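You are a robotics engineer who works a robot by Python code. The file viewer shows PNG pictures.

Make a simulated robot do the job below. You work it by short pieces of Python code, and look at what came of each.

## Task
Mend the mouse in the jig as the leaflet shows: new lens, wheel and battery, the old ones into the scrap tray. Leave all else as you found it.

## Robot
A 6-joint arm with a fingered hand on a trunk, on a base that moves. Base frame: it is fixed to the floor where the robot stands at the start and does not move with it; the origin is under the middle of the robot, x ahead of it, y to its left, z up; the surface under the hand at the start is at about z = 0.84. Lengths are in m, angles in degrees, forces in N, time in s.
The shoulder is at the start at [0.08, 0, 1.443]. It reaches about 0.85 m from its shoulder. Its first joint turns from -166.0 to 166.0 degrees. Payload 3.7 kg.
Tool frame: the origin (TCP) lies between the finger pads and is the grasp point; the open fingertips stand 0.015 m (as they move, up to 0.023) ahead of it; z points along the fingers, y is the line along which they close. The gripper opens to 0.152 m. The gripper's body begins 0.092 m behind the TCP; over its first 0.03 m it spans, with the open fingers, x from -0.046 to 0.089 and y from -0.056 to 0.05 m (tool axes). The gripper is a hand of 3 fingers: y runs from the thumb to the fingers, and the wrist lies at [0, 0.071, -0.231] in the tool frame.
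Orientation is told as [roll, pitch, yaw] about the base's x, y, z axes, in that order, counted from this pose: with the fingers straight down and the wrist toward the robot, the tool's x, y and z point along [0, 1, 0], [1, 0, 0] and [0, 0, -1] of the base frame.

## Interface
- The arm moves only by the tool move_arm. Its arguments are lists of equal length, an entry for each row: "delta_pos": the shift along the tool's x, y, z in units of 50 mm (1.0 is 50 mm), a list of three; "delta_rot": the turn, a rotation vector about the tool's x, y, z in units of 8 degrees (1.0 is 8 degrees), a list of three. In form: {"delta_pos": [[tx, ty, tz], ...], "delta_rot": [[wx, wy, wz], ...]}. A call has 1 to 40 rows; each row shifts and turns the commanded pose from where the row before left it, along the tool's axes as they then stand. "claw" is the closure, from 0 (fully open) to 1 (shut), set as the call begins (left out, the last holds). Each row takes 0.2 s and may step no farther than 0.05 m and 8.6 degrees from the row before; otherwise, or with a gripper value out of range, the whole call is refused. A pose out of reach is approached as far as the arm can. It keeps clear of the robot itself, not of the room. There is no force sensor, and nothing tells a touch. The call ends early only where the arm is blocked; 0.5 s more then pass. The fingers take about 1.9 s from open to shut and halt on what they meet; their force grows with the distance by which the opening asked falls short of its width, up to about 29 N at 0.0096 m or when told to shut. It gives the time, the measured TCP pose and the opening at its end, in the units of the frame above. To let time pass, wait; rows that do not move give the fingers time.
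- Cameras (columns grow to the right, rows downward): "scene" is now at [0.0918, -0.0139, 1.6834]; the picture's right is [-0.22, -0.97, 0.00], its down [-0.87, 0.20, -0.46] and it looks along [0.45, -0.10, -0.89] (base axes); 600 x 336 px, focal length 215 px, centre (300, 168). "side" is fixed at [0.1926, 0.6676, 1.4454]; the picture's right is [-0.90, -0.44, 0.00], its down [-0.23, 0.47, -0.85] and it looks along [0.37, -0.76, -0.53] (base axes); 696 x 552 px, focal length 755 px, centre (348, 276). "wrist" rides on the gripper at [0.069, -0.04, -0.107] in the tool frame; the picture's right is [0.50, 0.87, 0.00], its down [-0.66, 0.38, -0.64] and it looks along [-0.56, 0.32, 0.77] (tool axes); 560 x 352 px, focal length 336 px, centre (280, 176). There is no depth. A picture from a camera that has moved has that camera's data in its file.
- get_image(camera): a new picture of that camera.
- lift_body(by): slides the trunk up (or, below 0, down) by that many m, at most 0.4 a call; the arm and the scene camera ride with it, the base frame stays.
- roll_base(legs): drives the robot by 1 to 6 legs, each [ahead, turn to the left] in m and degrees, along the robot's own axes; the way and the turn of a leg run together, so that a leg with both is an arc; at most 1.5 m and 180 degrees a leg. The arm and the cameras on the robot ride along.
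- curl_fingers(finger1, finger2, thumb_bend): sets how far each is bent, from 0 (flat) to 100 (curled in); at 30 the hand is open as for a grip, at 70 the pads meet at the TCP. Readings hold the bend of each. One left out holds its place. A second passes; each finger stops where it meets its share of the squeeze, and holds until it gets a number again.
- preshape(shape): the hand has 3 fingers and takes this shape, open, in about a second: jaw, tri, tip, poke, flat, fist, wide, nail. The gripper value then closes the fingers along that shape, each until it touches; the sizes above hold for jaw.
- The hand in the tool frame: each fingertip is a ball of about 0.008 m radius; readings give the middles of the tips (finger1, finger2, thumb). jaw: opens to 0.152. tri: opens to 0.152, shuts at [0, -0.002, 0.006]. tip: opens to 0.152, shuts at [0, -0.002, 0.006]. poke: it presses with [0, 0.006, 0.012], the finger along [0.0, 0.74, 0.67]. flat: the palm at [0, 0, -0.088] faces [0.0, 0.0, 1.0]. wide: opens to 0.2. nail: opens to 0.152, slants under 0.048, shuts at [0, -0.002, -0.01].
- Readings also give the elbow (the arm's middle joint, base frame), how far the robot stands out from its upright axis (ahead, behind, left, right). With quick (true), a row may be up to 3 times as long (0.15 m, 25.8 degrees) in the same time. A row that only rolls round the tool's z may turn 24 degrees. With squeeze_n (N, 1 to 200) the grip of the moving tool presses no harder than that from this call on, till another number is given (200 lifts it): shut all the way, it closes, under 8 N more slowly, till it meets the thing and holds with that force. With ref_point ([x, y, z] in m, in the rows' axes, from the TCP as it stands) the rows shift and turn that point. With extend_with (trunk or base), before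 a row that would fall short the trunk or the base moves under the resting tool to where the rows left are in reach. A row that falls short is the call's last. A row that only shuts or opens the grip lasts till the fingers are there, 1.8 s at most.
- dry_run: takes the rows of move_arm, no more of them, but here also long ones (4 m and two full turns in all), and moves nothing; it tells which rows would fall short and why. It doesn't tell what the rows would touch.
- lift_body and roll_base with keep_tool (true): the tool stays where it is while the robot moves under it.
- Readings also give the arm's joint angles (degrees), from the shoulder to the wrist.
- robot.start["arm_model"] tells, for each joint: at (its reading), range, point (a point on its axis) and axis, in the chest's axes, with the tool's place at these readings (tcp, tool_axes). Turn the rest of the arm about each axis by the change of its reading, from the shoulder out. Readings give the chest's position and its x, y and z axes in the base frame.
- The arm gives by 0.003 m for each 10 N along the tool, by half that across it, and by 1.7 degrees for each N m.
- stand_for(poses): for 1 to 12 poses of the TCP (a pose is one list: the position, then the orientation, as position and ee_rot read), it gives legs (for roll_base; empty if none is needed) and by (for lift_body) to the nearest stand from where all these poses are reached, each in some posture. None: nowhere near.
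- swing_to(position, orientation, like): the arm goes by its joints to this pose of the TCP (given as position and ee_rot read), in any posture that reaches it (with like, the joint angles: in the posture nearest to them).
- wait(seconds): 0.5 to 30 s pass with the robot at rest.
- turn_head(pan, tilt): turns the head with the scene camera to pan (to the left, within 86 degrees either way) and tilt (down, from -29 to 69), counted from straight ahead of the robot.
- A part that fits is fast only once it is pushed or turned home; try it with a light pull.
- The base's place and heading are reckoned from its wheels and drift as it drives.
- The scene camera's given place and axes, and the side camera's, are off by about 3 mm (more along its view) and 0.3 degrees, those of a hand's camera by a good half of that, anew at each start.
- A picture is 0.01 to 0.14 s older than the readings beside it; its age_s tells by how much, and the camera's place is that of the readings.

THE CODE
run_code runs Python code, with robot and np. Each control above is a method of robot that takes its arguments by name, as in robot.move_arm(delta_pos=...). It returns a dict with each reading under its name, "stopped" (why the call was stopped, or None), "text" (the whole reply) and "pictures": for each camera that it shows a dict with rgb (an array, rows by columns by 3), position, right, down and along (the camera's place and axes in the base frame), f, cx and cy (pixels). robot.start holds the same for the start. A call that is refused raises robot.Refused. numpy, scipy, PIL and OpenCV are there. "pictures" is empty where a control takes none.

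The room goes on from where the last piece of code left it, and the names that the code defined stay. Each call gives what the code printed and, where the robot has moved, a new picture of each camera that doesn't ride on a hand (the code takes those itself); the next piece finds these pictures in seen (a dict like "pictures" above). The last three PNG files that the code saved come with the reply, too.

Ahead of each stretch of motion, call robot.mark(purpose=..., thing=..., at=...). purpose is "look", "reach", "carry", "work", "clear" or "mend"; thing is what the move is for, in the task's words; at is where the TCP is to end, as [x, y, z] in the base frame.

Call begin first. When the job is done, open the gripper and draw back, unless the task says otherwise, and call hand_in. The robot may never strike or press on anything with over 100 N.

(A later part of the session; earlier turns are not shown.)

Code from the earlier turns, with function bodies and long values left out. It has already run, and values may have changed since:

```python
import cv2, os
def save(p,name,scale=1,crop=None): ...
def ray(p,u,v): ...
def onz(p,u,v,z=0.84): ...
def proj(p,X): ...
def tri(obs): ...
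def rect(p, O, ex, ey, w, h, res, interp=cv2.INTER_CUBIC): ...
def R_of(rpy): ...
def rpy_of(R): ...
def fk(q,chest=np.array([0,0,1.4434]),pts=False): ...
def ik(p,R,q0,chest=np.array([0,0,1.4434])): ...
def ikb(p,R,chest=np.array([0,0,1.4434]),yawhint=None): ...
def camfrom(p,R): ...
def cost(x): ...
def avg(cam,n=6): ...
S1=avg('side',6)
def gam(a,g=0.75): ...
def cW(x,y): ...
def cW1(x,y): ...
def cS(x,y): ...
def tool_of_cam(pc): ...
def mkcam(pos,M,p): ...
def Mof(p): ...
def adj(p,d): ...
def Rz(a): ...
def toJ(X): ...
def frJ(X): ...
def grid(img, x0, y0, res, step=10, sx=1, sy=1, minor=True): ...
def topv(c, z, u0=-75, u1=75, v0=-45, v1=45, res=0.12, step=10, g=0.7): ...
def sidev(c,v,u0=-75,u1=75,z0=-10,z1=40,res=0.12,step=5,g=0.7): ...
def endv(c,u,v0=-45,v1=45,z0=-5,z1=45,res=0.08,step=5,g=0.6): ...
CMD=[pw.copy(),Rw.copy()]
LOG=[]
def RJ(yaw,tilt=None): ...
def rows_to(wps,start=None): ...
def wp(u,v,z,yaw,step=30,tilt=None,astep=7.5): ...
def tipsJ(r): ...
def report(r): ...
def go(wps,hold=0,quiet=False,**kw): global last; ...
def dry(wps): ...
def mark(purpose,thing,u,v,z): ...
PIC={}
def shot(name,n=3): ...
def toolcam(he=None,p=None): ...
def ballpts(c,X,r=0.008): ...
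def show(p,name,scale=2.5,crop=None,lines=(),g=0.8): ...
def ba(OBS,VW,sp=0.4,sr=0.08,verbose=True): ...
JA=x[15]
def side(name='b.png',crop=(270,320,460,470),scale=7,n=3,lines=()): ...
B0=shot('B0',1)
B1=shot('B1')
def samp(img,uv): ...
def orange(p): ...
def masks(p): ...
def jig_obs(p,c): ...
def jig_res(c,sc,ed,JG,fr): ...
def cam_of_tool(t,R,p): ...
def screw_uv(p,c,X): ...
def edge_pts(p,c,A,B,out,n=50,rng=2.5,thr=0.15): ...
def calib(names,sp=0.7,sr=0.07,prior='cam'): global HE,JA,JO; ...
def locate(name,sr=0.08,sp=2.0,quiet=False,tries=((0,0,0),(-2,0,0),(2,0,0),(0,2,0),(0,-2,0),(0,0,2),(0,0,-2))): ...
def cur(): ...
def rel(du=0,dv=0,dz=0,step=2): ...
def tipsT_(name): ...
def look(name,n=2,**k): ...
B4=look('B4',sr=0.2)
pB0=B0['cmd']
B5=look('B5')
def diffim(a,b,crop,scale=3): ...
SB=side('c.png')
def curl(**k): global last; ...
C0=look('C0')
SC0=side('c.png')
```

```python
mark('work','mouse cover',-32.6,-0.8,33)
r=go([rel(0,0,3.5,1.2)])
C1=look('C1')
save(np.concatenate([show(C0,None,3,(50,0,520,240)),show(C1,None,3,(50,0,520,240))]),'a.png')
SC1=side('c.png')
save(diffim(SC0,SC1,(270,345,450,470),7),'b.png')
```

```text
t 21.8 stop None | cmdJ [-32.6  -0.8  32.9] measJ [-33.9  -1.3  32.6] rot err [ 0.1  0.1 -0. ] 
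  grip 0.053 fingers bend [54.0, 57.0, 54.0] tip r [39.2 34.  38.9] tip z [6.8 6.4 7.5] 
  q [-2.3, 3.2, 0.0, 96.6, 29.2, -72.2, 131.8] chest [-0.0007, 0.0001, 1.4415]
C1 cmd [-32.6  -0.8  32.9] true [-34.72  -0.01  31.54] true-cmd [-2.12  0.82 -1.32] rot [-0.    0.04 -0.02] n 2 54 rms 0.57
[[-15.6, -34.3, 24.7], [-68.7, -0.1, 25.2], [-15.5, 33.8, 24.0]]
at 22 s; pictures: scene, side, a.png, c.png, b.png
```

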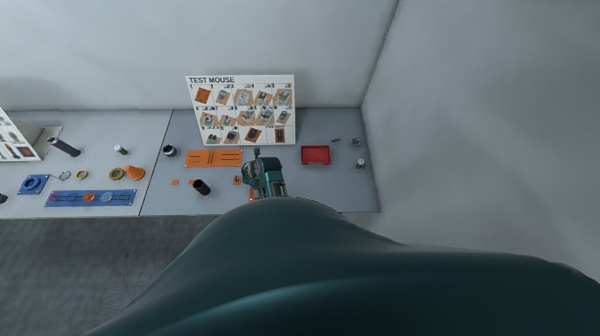

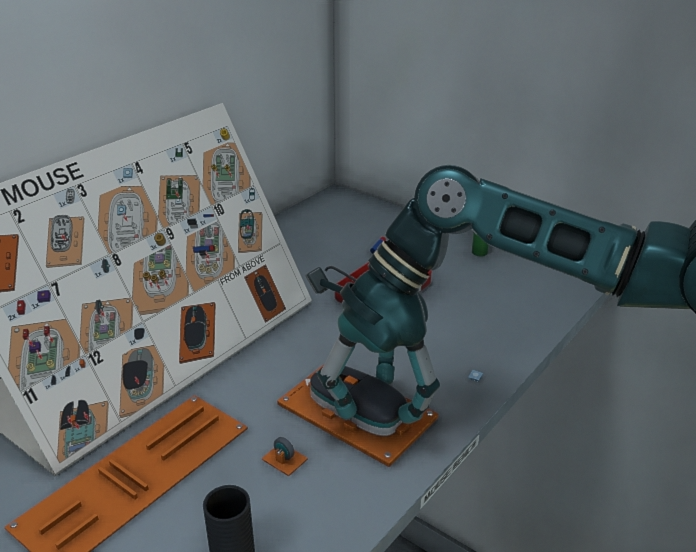

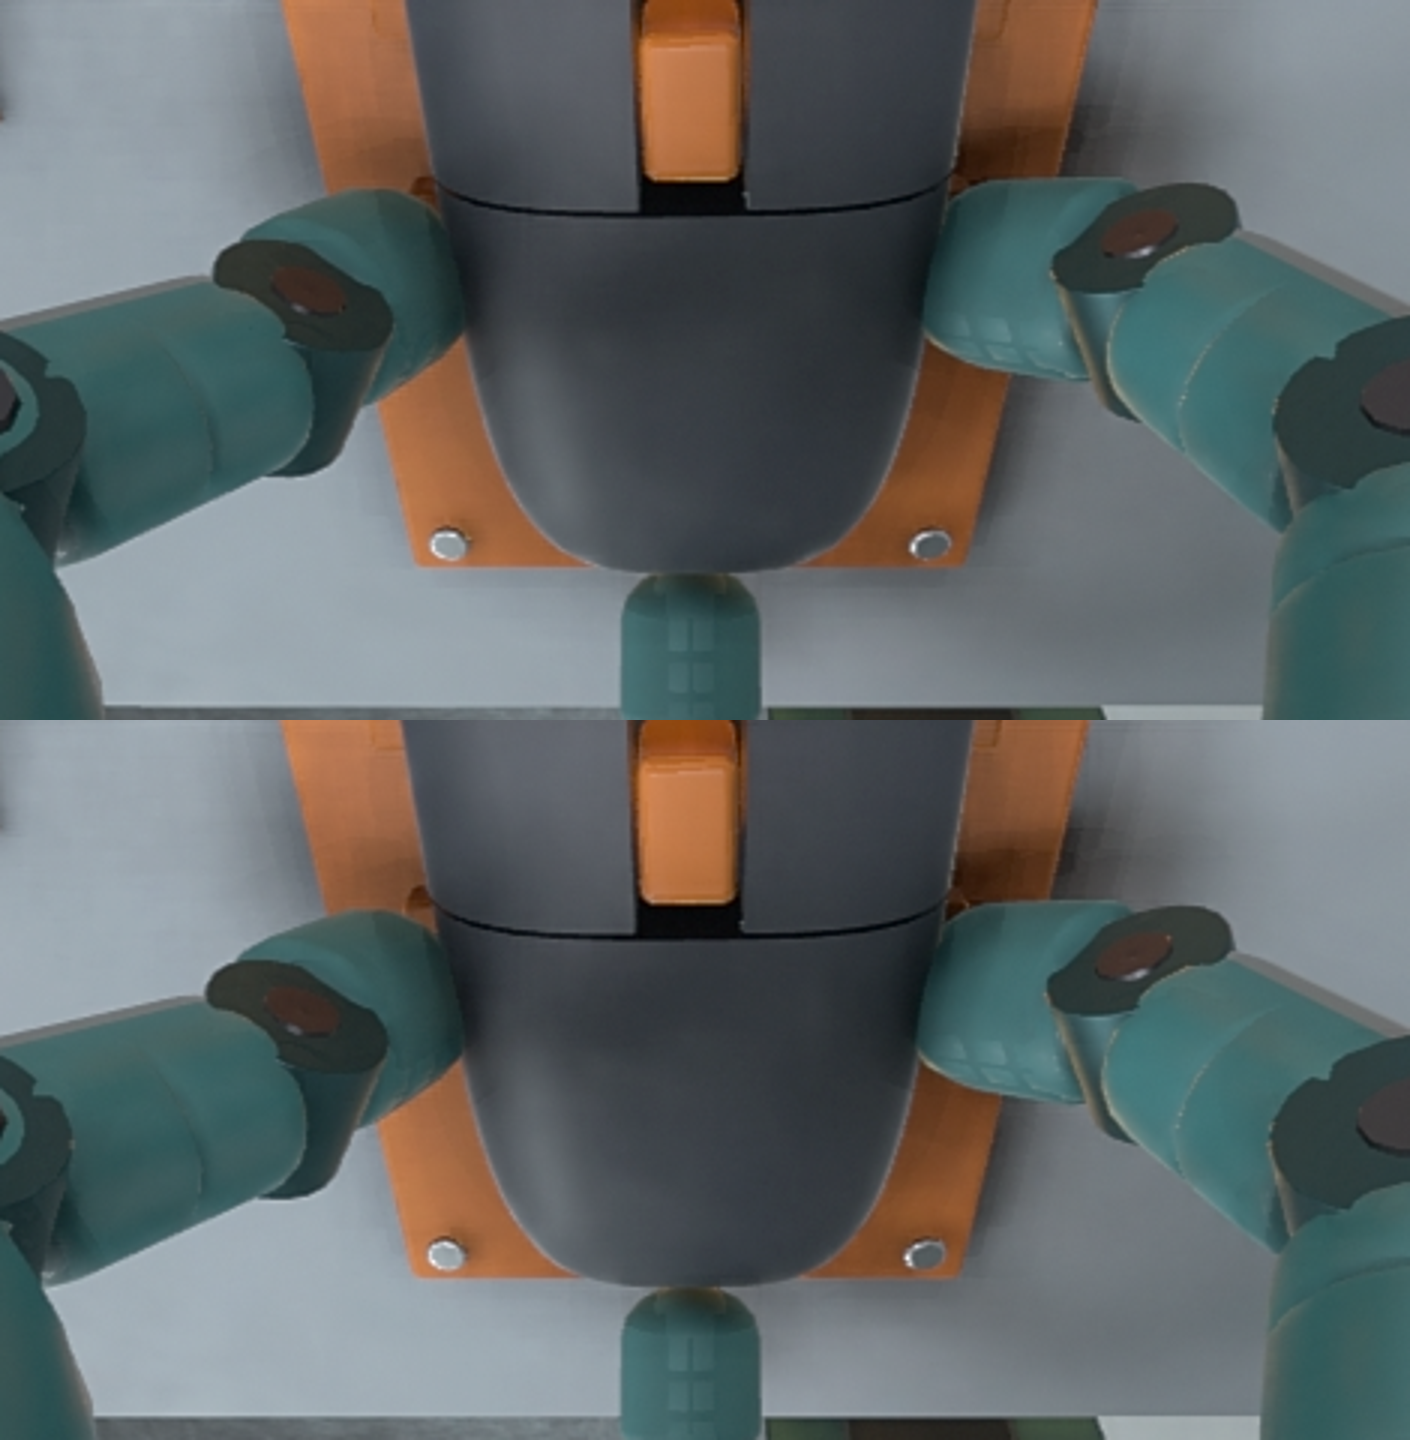

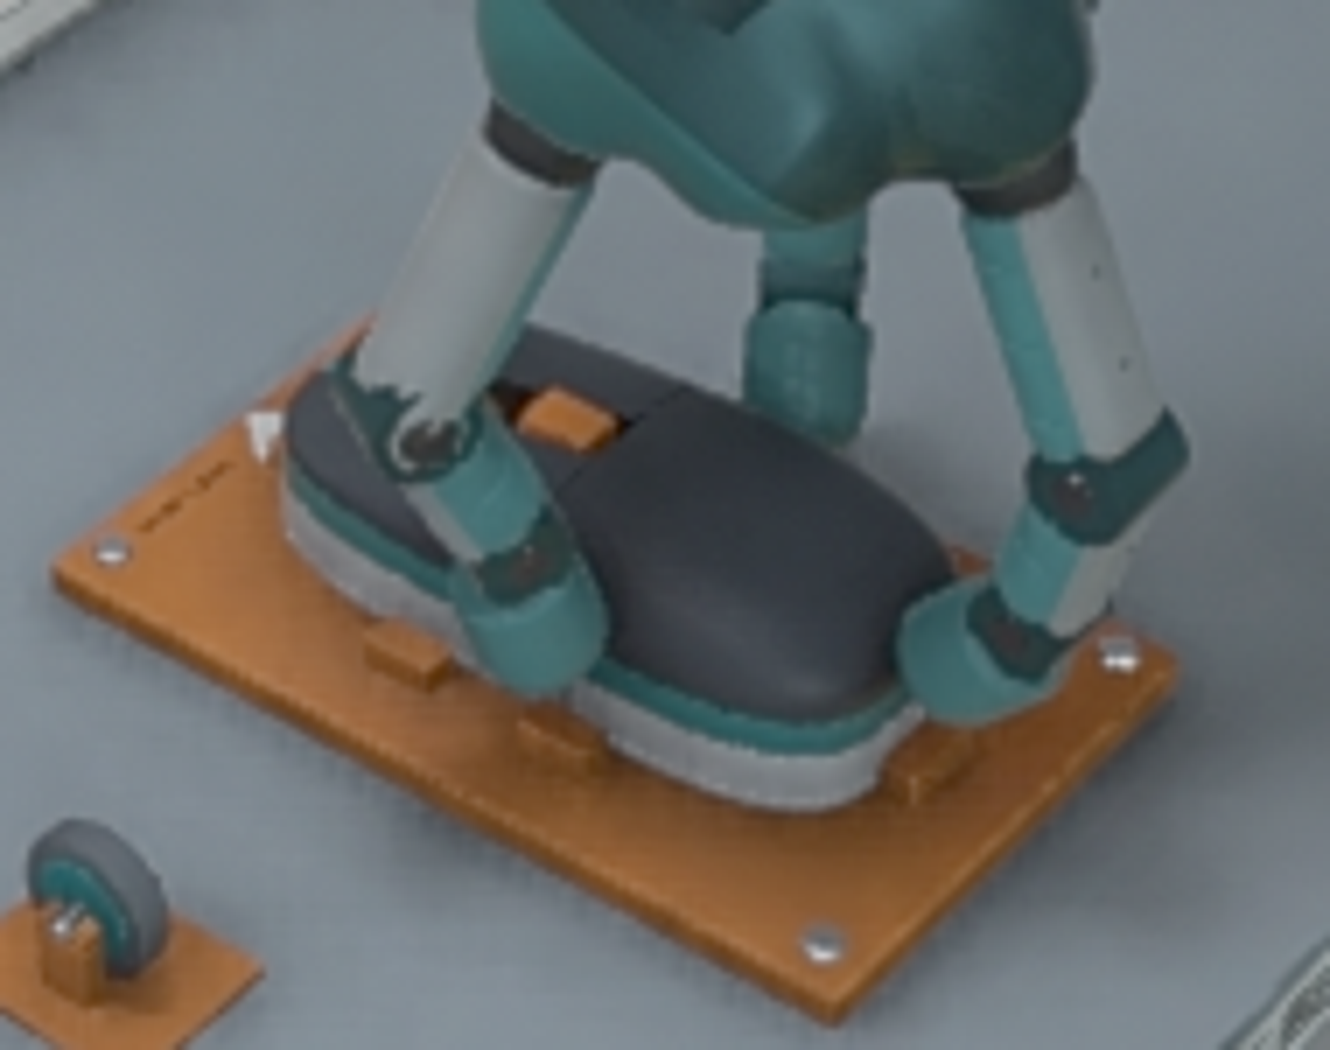

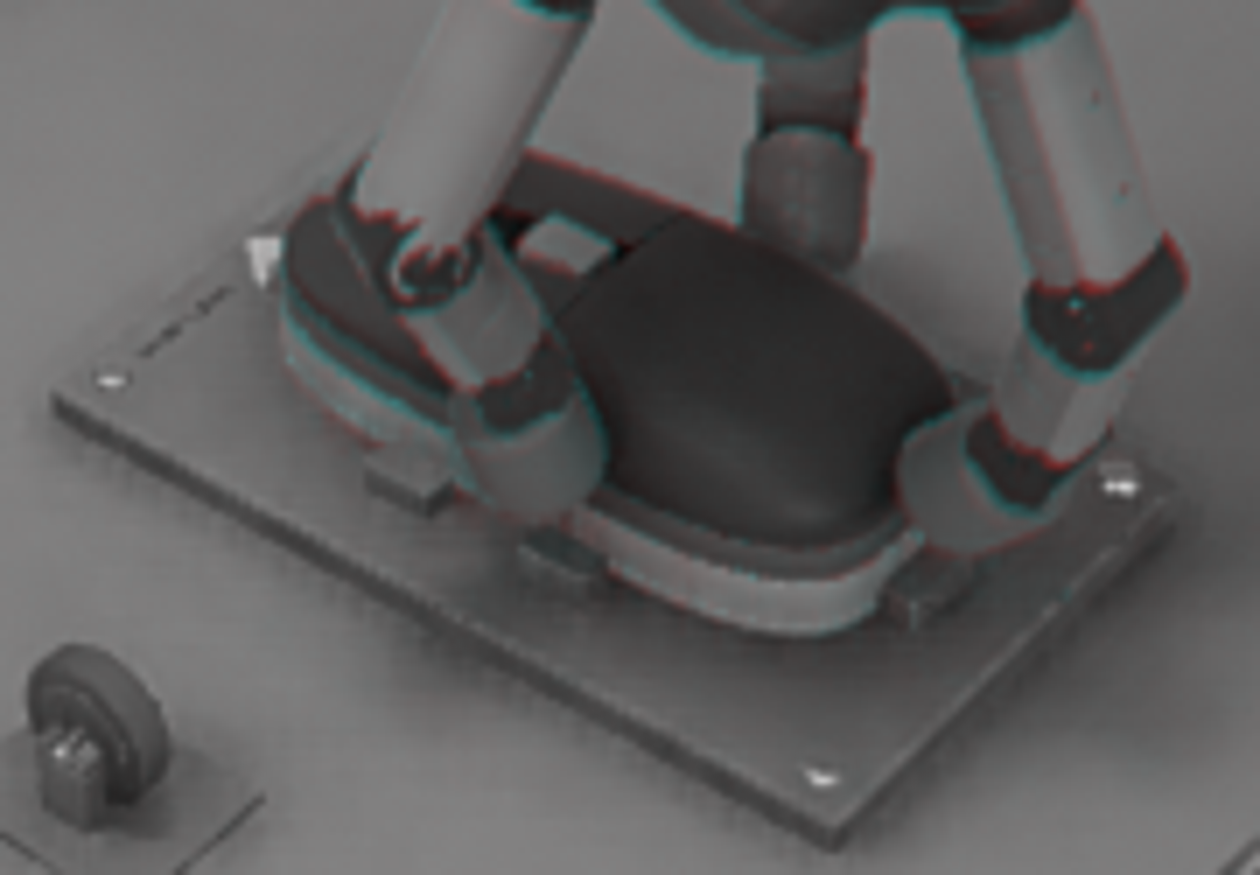

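```python
def rawtop(c,z,u0,u1,v0,v1,res=0.1):
    A=Rz(JA);return rect(c,frJ([u0,v1,z]),A[:,0],-A[:,1],(u1-u0)*1e-3,(v1-v0)*1e-3,res*1e-3)
def gray(im): return cv2.cvtColor(im,cv2.COLOR_RGB2GRAY).astype(np.float32)
def shift2(a,b,mode=cv2.MOTION_TRANSLATION,mask=None):
    M=np.eye(2,3,dtype=np.float32)
    cc,M=cv2.findTransformECC(a,b,M,mode,(3,200,1e-6),mask,5);return M,cc
for n in ['A1','A2','A3','A4','B0','B1','B5','C0','C1']: locate(n,quiet=True)
ref=gray(rawtop(PIC['A2']['cam'],34,-4,9,-9,9))
for n in ['A1','A2','A3','A4','B0','B1','B5','C0','C1']:
    M,cc=shift2(ref,gray(rawtop(PIC[n]['cam'],34,-4,9,-9,9)))
    print(n,'du %.2f dv %.2f'%(M[0,2]*0.1,-M[1,2]*0.1),round(cc,3),np.round(PIC[n]['off'],2))
```

```text
A1 du -0.05 dv -0.12 0.99 [-0.69  0.43 -1.09 -0.01  0.01 -0.09]
A2 du 0.00 dv 0.00 1.0 [-1.78  0.54 -0.62  0.    0.05 -0.03]
A3 du 0.37 dv -0.39 0.995 [-2.22  0.32 -0.35 -0.    0.02 -0.07]
A4 du 0.33 dv 0.51 0.986 [-1.12  0.25 -0.41 -0.05  0.01 -0.09]
B0 du 0.31 dv 0.40 0.993 [-1.81  0.41 -0.42  0.02  0.03 -0.05]
B1 du -0.08 dv -0.38 0.996 [-1.74  0.24 -0.19  0.01  0.03 -0.04]
B5 du 0.63 dv 0.48 0.993 [-1.85  1.12 -0.44  0.01  0.03 -0.02]
C0 du 0.17 dv -0.24 0.993 [-1.23  1.41  0.7   0.03  0.01 -0.04]
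C1 du -1.64 dv -0.44 0.99 [-2.12  0.82 -1.32 -0.    0.04 -0.02]
at 22 s; pictures: none, as the robot has not moved
```

```python
r=go([rel(0,0,3,1.2)])
C2=look('C2')
save(np.concatenate([show(C1,None,3,(50,0,520,240)),show(C2,None,3,(50,0,520,240))]),'a.png')
SC2=side('c.png')
save(diffim(SC0,SC2,(270,345,450,470),7),'b.png')
```

```text
t 22.6 stop None | cmdJ [-32.6  -0.8  35.9] measJ [-32.9  -0.   35.6] rot err [ 0.  0. -0.] 
  grip 0.052 fingers bend [54.0, 57.0, 54.0] tip r [39.4 34.  38.9] tip z [6.9 6.4 7.5] 
  q [-2.3, 3.3, 0.0, 97.2, 29.1, -72.6, 132.2] chest [-0.0008, 0.0002, 1.4416]
C2 cmd [-32.6  -0.8  35.9] true [-34.46   0.19  34.31] true-cmd [-1.86  1.02 -1.55] rot [ 0.01  0.02 -0.04] n 2 51 rms 0.53
[[-14.4, -33.7, 27.4], [-68.5, 0.1, 27.9], [-15.3, 34.0, 26.8]]
at 23 s; pictures: scene, side, a.png, c.png, b.png
```

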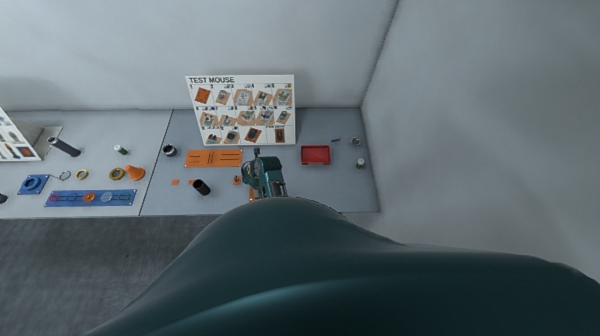

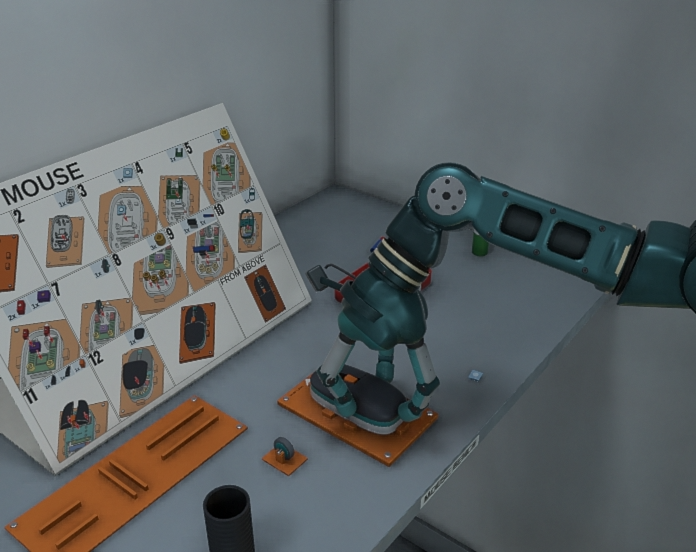

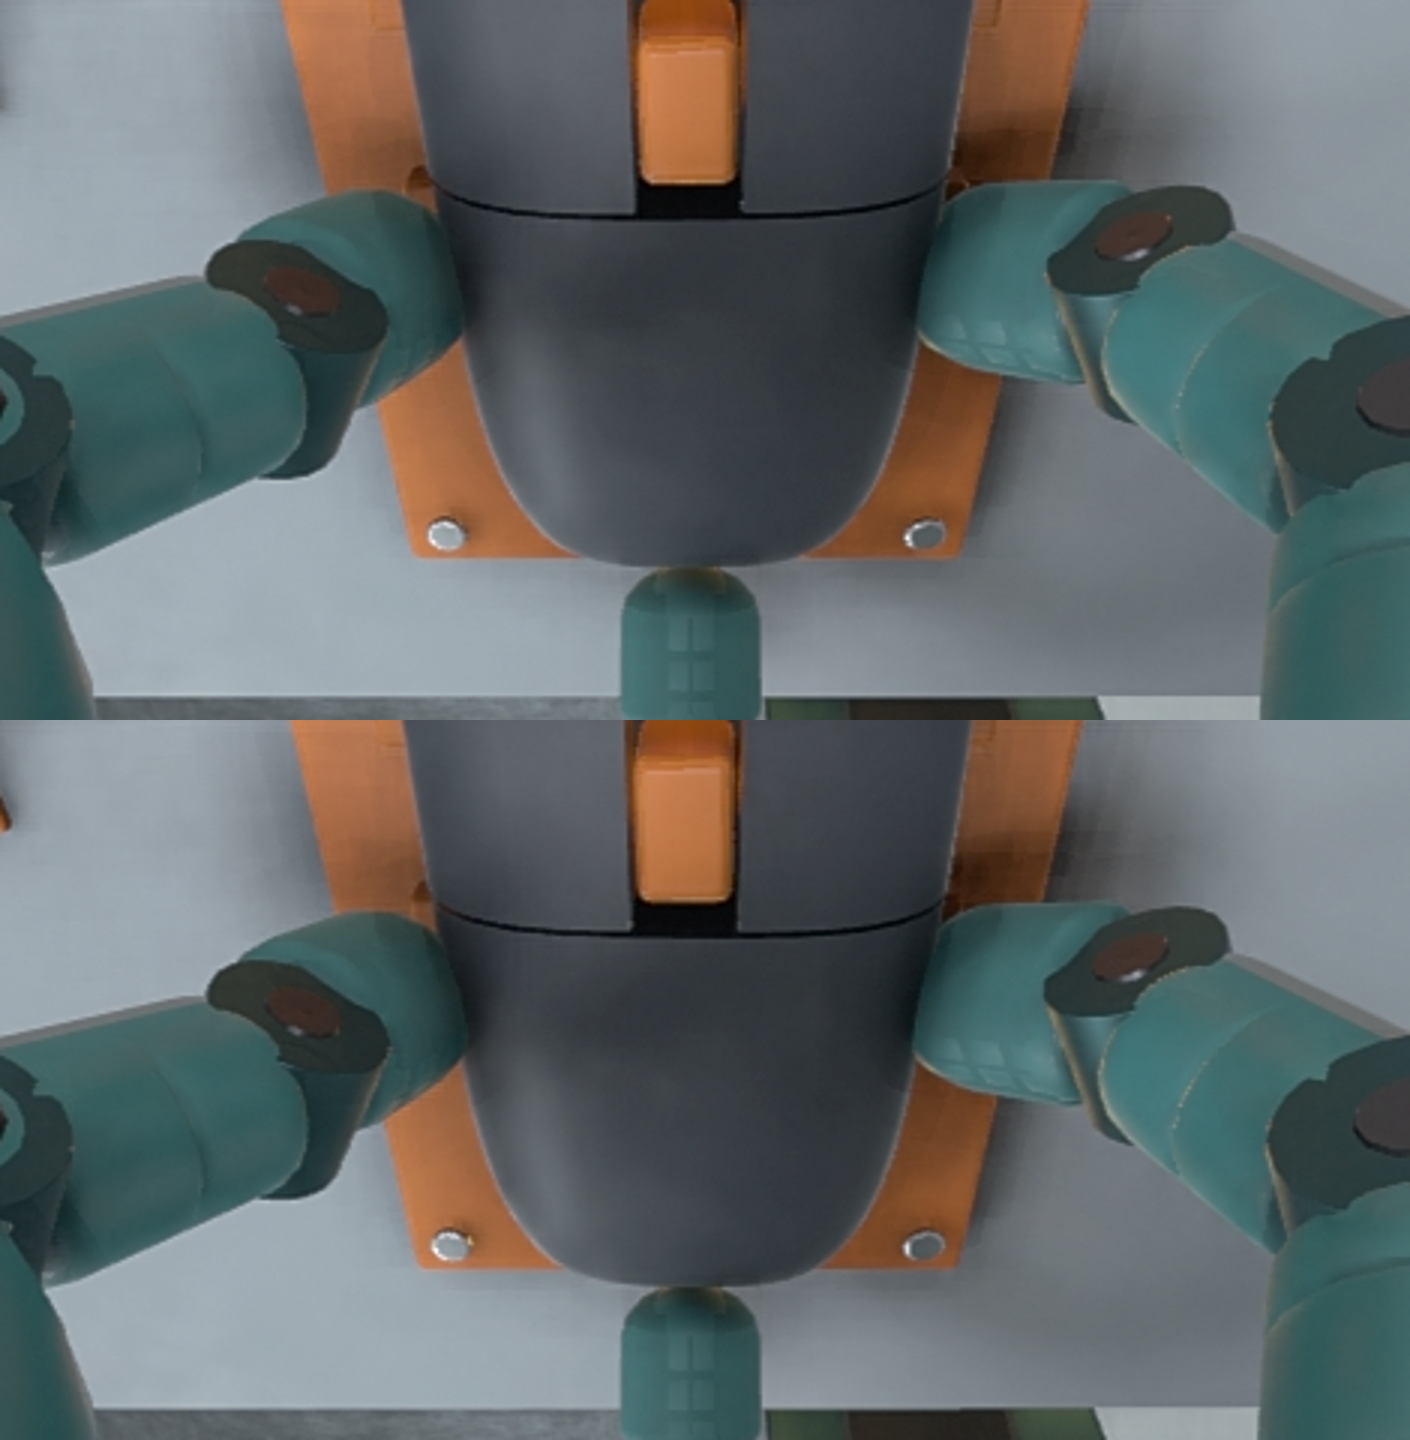

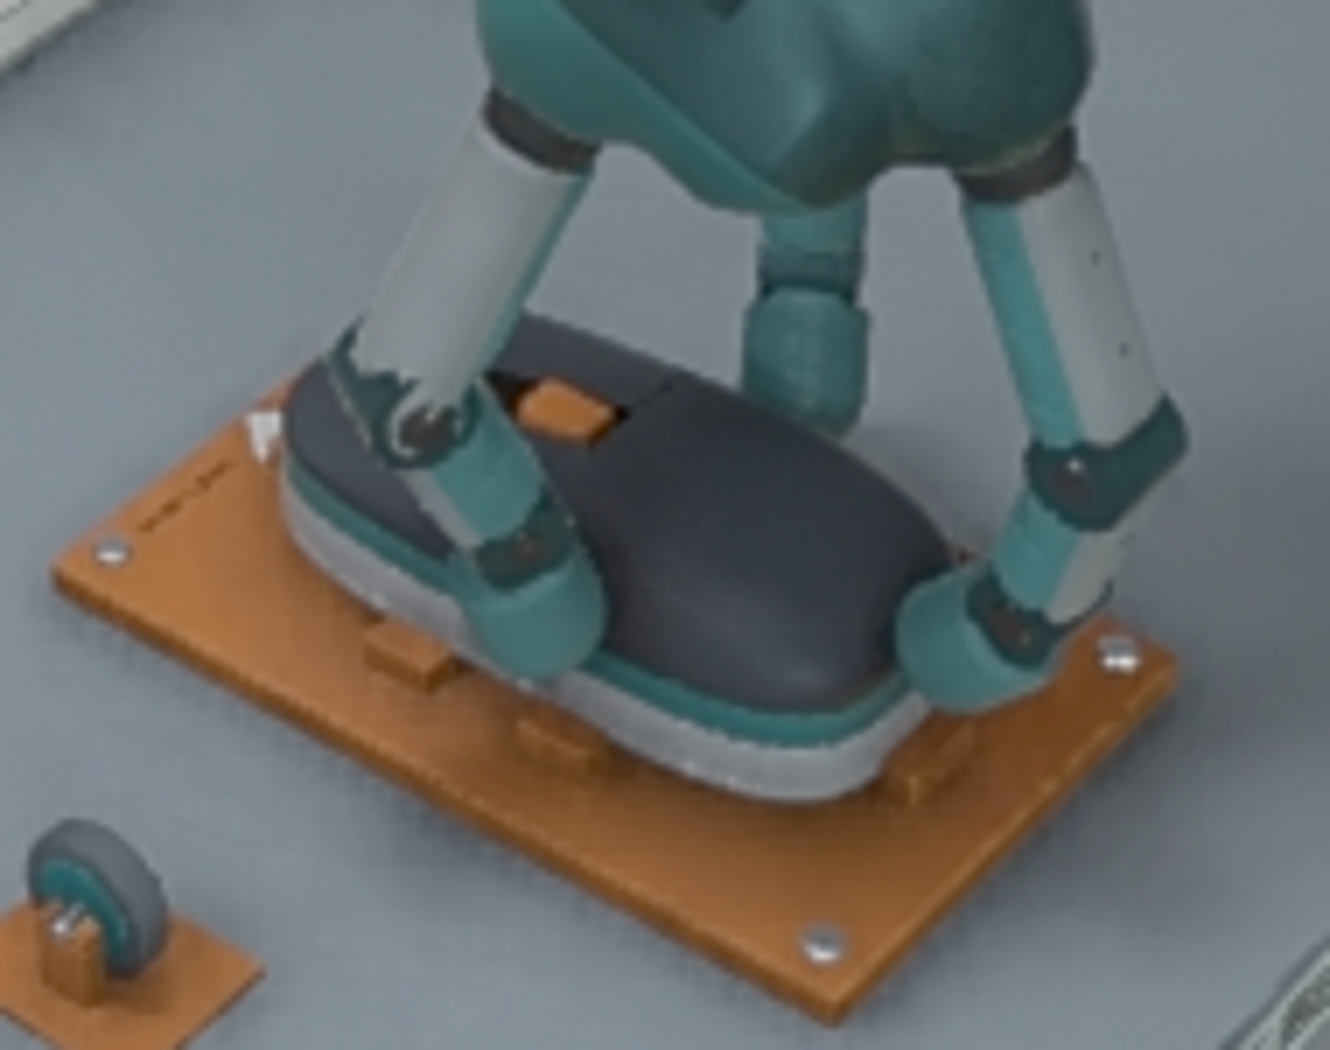

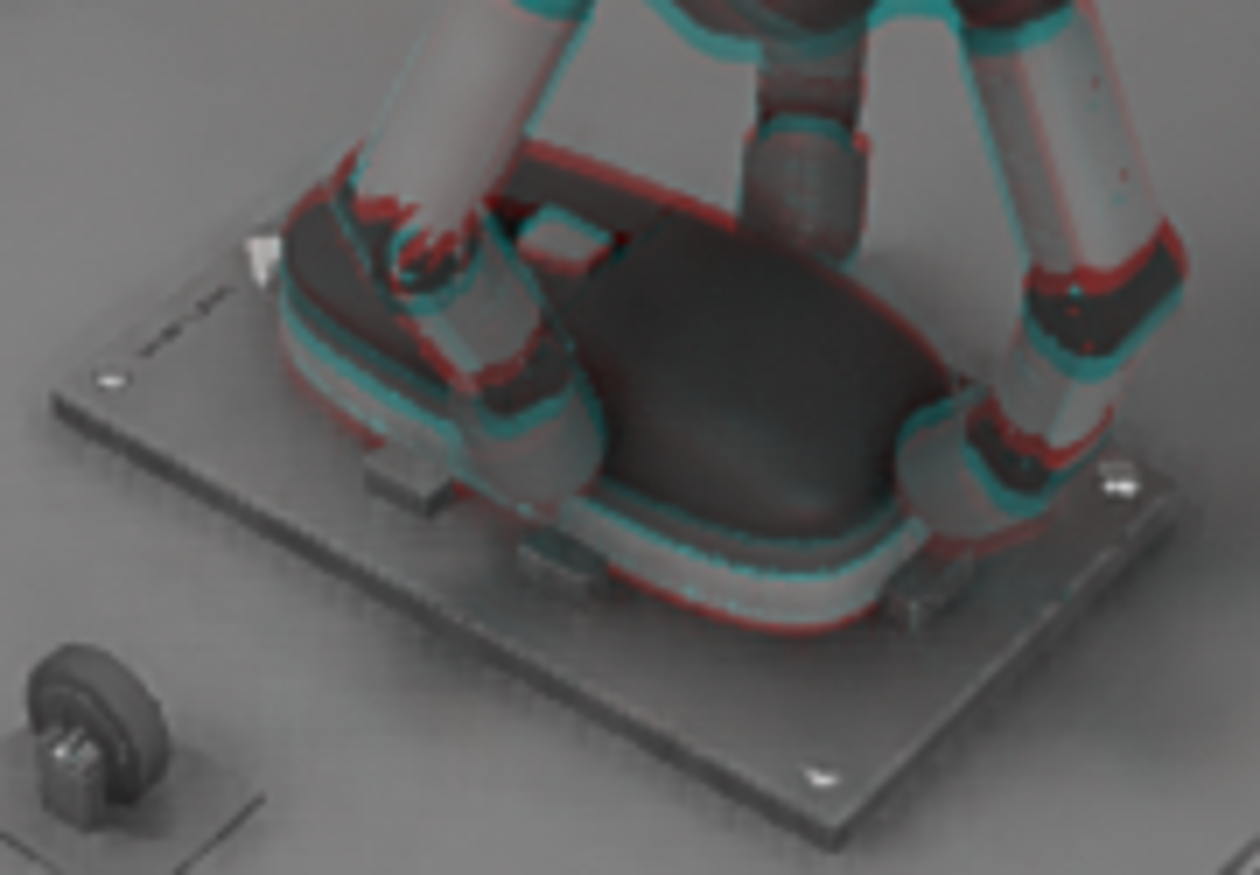

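```python
mark('mend','mouse in the jig',-32.6,-0.8,29)
r=go([rel(0,0,-6.9,1.8)])
C3=look('C3')
r=curl(finger1=51,thumb_bend=51,finger2=55)
mark('reach','mouse cover',-32.6,-0.8,33.3)
r=go([rel(0,0,4.3,2.2)])
D0=look('D0')
r=curl(finger1=53.7,thumb_bend=53.7,finger2=58.7)
D1=look('D1')
save(np.concatenate([show(D0,None,3,(50,0,520,240)),show(D1,None,3,(50,0,520,240))]),'a.png')
SD1=side('c.png')
```

```text
t 23.7 stop None | cmdJ [-32.6  -0.8  29. ] measJ [-32.4  -0.9  30. ] rot err [ 0.2 -0.  -0.1] 
  grip 0.0518 fingers bend [54.0, 57.0, 54.0] tip r [39.4 34.  38.4] tip z [6.9 6.4 5.9] 
  q [-2.2, 3.1, 0.0, 96.3, 29.4, -71.4, 131.5] chest [-0.0, -0.0, 1.441]
C3 cmd [-32.6  -0.8  29. ] true [-33.8    0.21  30.41] true-cmd [-1.2   1.04  1.46] rot [ 0.05 -0.02 -0.04] n 2 56 rms 0.62
[[-13.8, -33.7, 23.5], [-67.8, 0.1, 24.0], [-14.1, 33.2, 24.5]]
t 24.8 stop None | cmdJ [-32.6  -0.8  29. ] measJ [-33.   -0.8  28.5] rot err [ 0.1  0.2 -0.1] 
  grip 0.0625 fingers bend [51.0, 55.0, 50.0] tip r [44.  36.5 45. ] tip z [5.8 5.6 5.6] 
  q [-2.3, 3.1, 0.0, 96.0, 29.3, -71.4, 131.5] chest [0.0015, 0.0006, 1.4406]
t 25.5 stop None | cmdJ [-32.6  -0.8  33.3] measJ [-33.3   0.4  33. ] rot err [ 0.1  0.2 -0.1] 
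  grip 0.0623 fingers bend [51.0, 55.0, 51.0] tip r [44.  36.5 45. ] tip z [5.8 5.6 5.6] 
  q [-2.3, 3.1, 0.0, 97.0, 29.1, -72.3, 132.0] chest [0.0013, 0.0006, 1.4406]
D0 cmd [-32.6  -0.8  33.3] true [-35.15  -0.15  32.74] true-cmd [-2.55  0.68 -0.52] rot [ 0.01  0.02 -0.05] n 2 57 rms 0.54
[[-13.0, -38.1, 26.9], [-71.7, 0.2, 27.2], [-12.7, 38.9, 27.1]]
t 26.4 stop None | cmdJ [-32.6  -0.8  33.3] measJ [-33.3   0.5  33. ] rot err [ 0.1  0.2 -0.1] 
  grip 0.0557 fingers bend [53.0, 58.0, 53.0] tip r [41.6 30.8 40.7] tip z [6.2 5.6 6.2] 
  q [-2.3, 3.1, 0.0, 96.9, 29.1, -72.2, 132.0] chest [0.0012, 0.0006, 1.4406]
D1 cmd [-32.6  -0.8  33.3] true [-35.12  -0.05  32.74] true-cmd [-2.52  0.78 -0.52] rot [ 0.01  0.03 -0.04] n 2 55 rms 0.47
[[-14.4, -36.1, 26.5], [-65.9, -0.4, 27.2], [-14.2, 34.8, 26.5]]
at 26 s; pictures: scene, side, a.png, c.png
```

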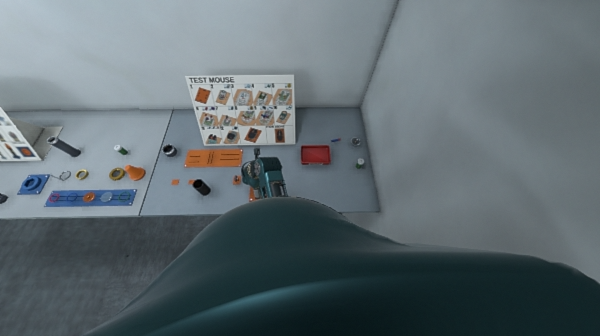

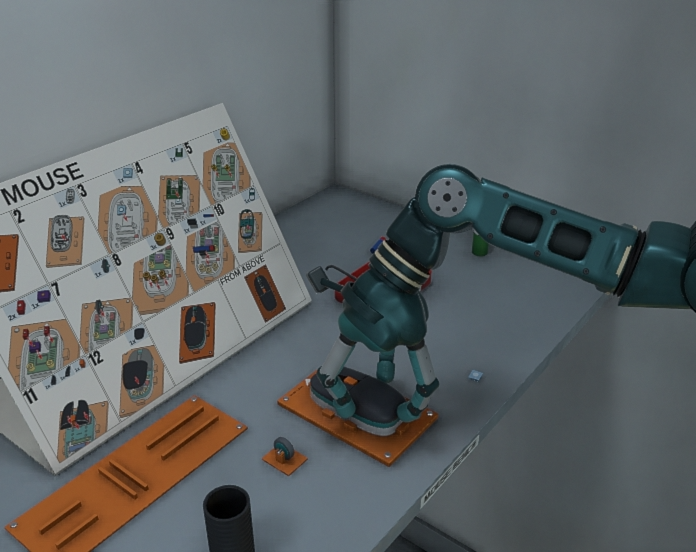

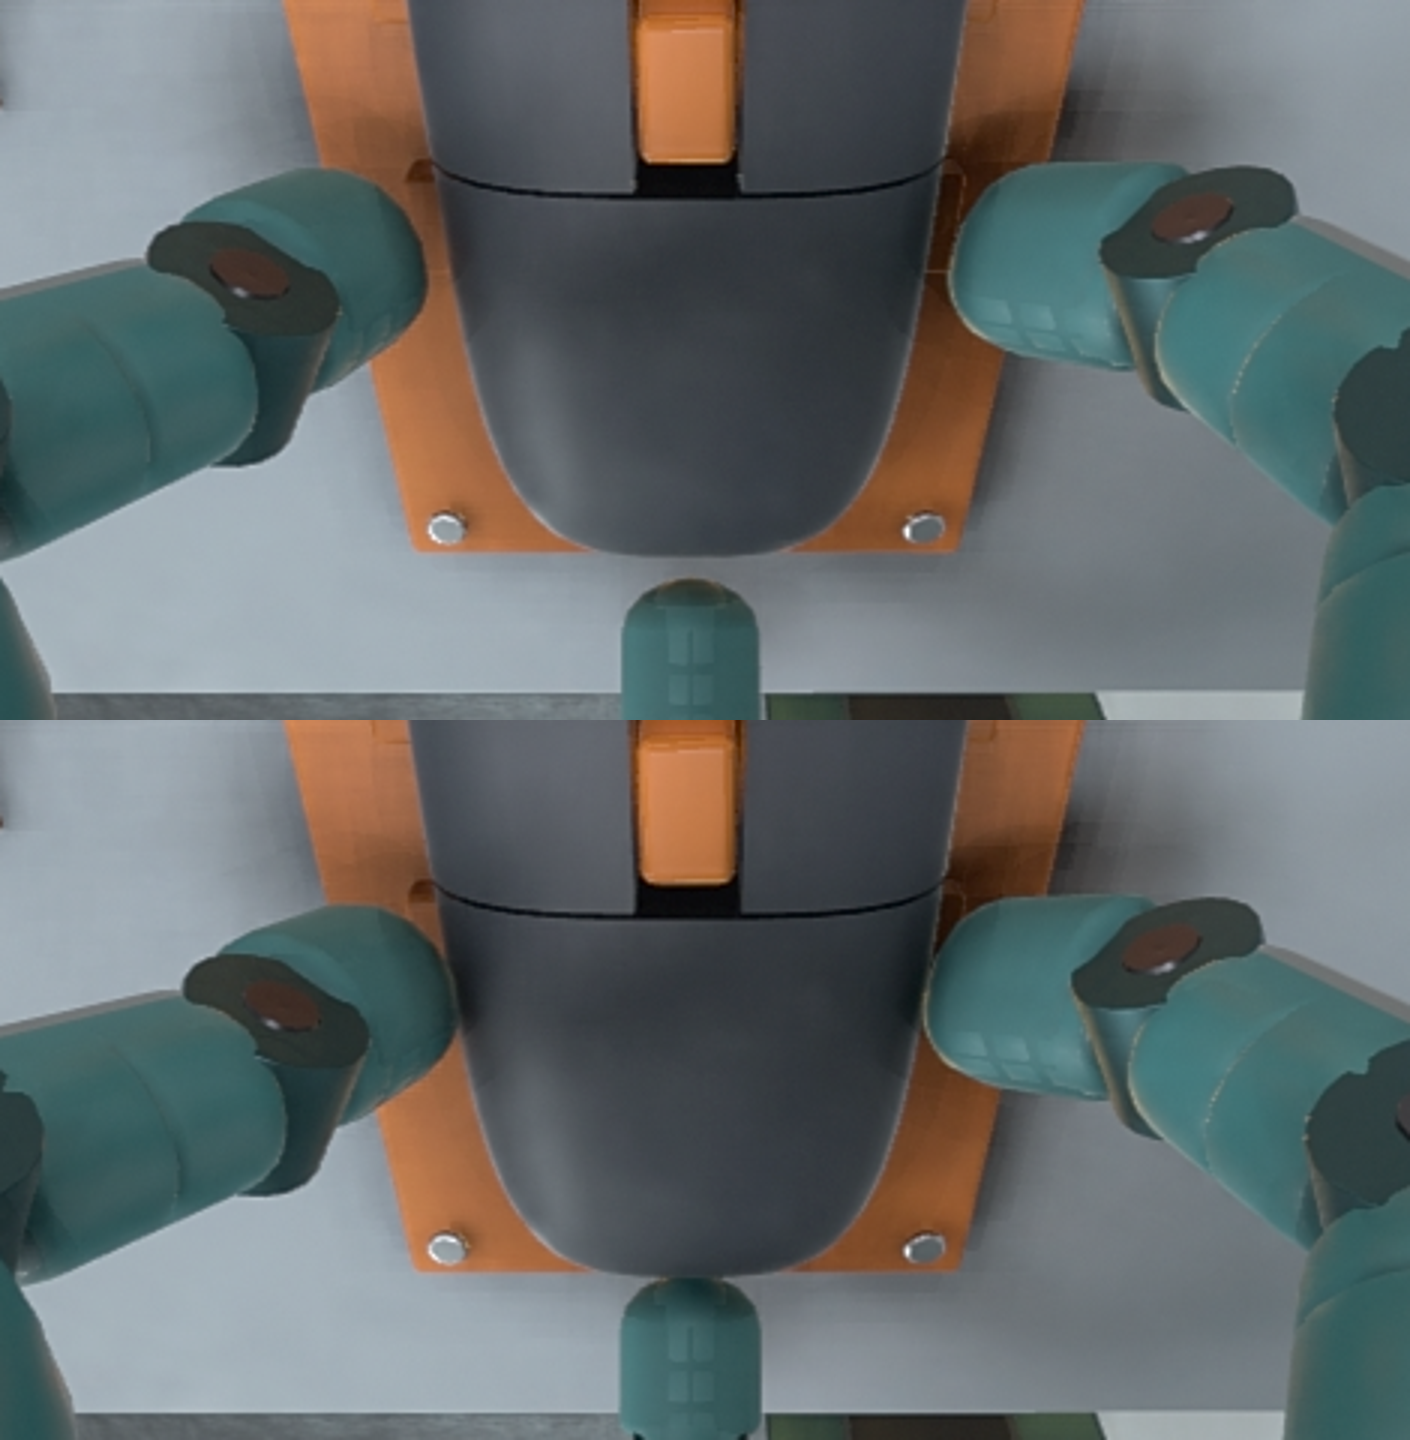

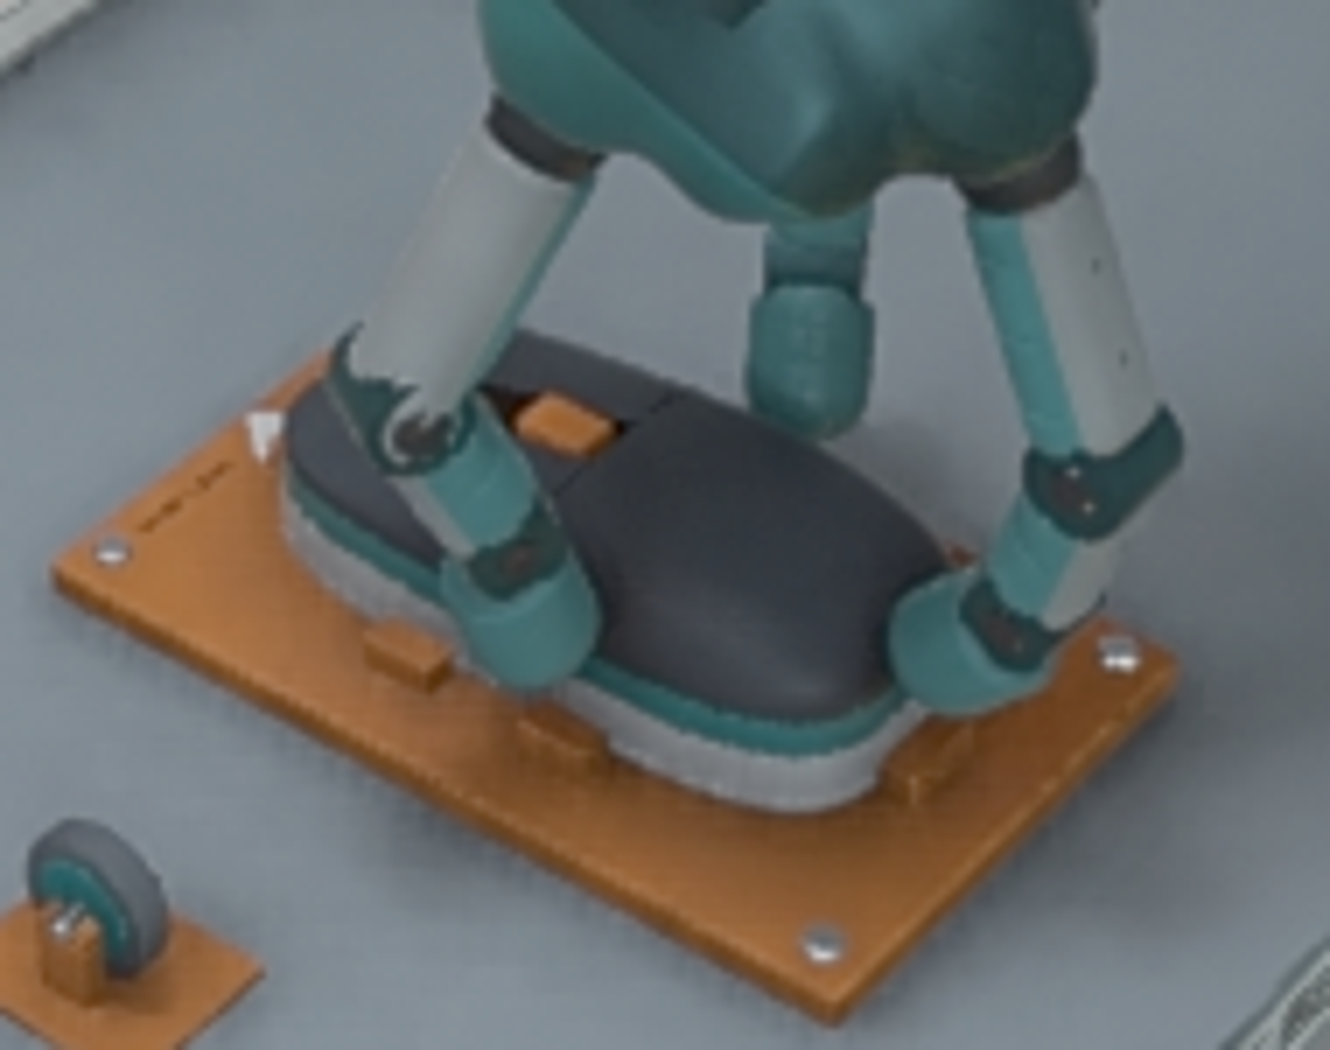

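```python
D2=look('D2')
r=curl(finger1=54.8,thumb_bend=54.8,finger2=59.6)
r=go([],hold=1)
D3=look('D3')
save(np.concatenate([show(D2,None,3,(50,0,520,240)),show(D3,None,3,(50,0,520,240))]),'a.png')
SD3=side(None)
mark('work','mouse cover',-32.6,-0.8,37.3)
r=go([rel(0,0,4,1.0)])
D4=look('D4')
show(D4,'b.png',3,(50,0,520,240))
SD4=side('c.png')
```

```text
D2 cmd [-32.6  -0.8  33.3] true [-35.12  -0.05  32.74] true-cmd [-2.52  0.79 -0.52] rot [ 0.01  0.03 -0.04] n 2 55 rms 0.48
[[-14.4, -36.1, 26.5], [-65.9, -0.4, 27.2], [-14.2, 34.8, 26.5]]
t 27.7 stop None | cmdJ [-32.6  -0.8  33.3] measJ [-33.2  -1.1  33.4] rot err [ 0.2  0.1 -0.1] 
  grip 0.0515 fingers bend [54.0, 59.0, 55.0] tip r [38.9 28.5 37.6] tip z [6.7 5.7 7. ] 
  q [-2.3, 3.1, 0.0, 97.1, 29.2, -72.3, 132.0] chest [-0.0001, -0.0007, 1.4409]
t 28.4 stop None | cmdJ [-32.6  -0.8  33.3] measJ [-33.   -1.3  33.2] rot err [ 0.2  0.1 -0.1] 
  grip 0.0543 fingers bend [54.0, 58.0, 57.0] tip r [39.9 31.1 40.3] tip z [6.2 9.  8.8] 
  q [-2.3, 3.1, 0.0, 97.0, 29.1, -72.3, 132.0] chest [0.0, -0.0007, 1.4409]
D3 cmd [-32.6  -0.8  33.3] true [-35.17   0.06  33.24] true-cmd [-2.57  0.89 -0.02] rot [ 0.01  0.02 -0.05] n 2 57 rms 0.53
[[-15.5, -34.6, 27.0], [-66.2, 0.5, 24.2], [-15.3, 35.1, 24.4]]
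t 29.5 stop None | cmdJ [-32.6  -0.8  37.3] measJ [-31.7   0.   36.4] rot err [ 0.1  0.1 -0.1] 
  grip 0.0517 fingers bend [54.0, 59.0, 54.0] tip r [38.4 28.6 38.6] tip z [5.8 6.1 5.4] 
  q [-2.4, 3.3, 0.0, 97.6, 28.9, -72.9, 132.5] chest [0.0002, -0.0007, 1.4409]
D4 cmd [-32.6  -0.8  37.3] true [-33.95   0.48  36.94] true-cmd [-1.34  1.31 -0.32] rot [ 0.01  0.01 -0.05] n 2 59 rms 0.56
[[-14.7, -32.8, 31.1], [-62.5, 0.4, 30.8], [-15.0, 34.1, 31.5]]
at 29 s; pictures: scene, side, a.png, b.png, c.png
```

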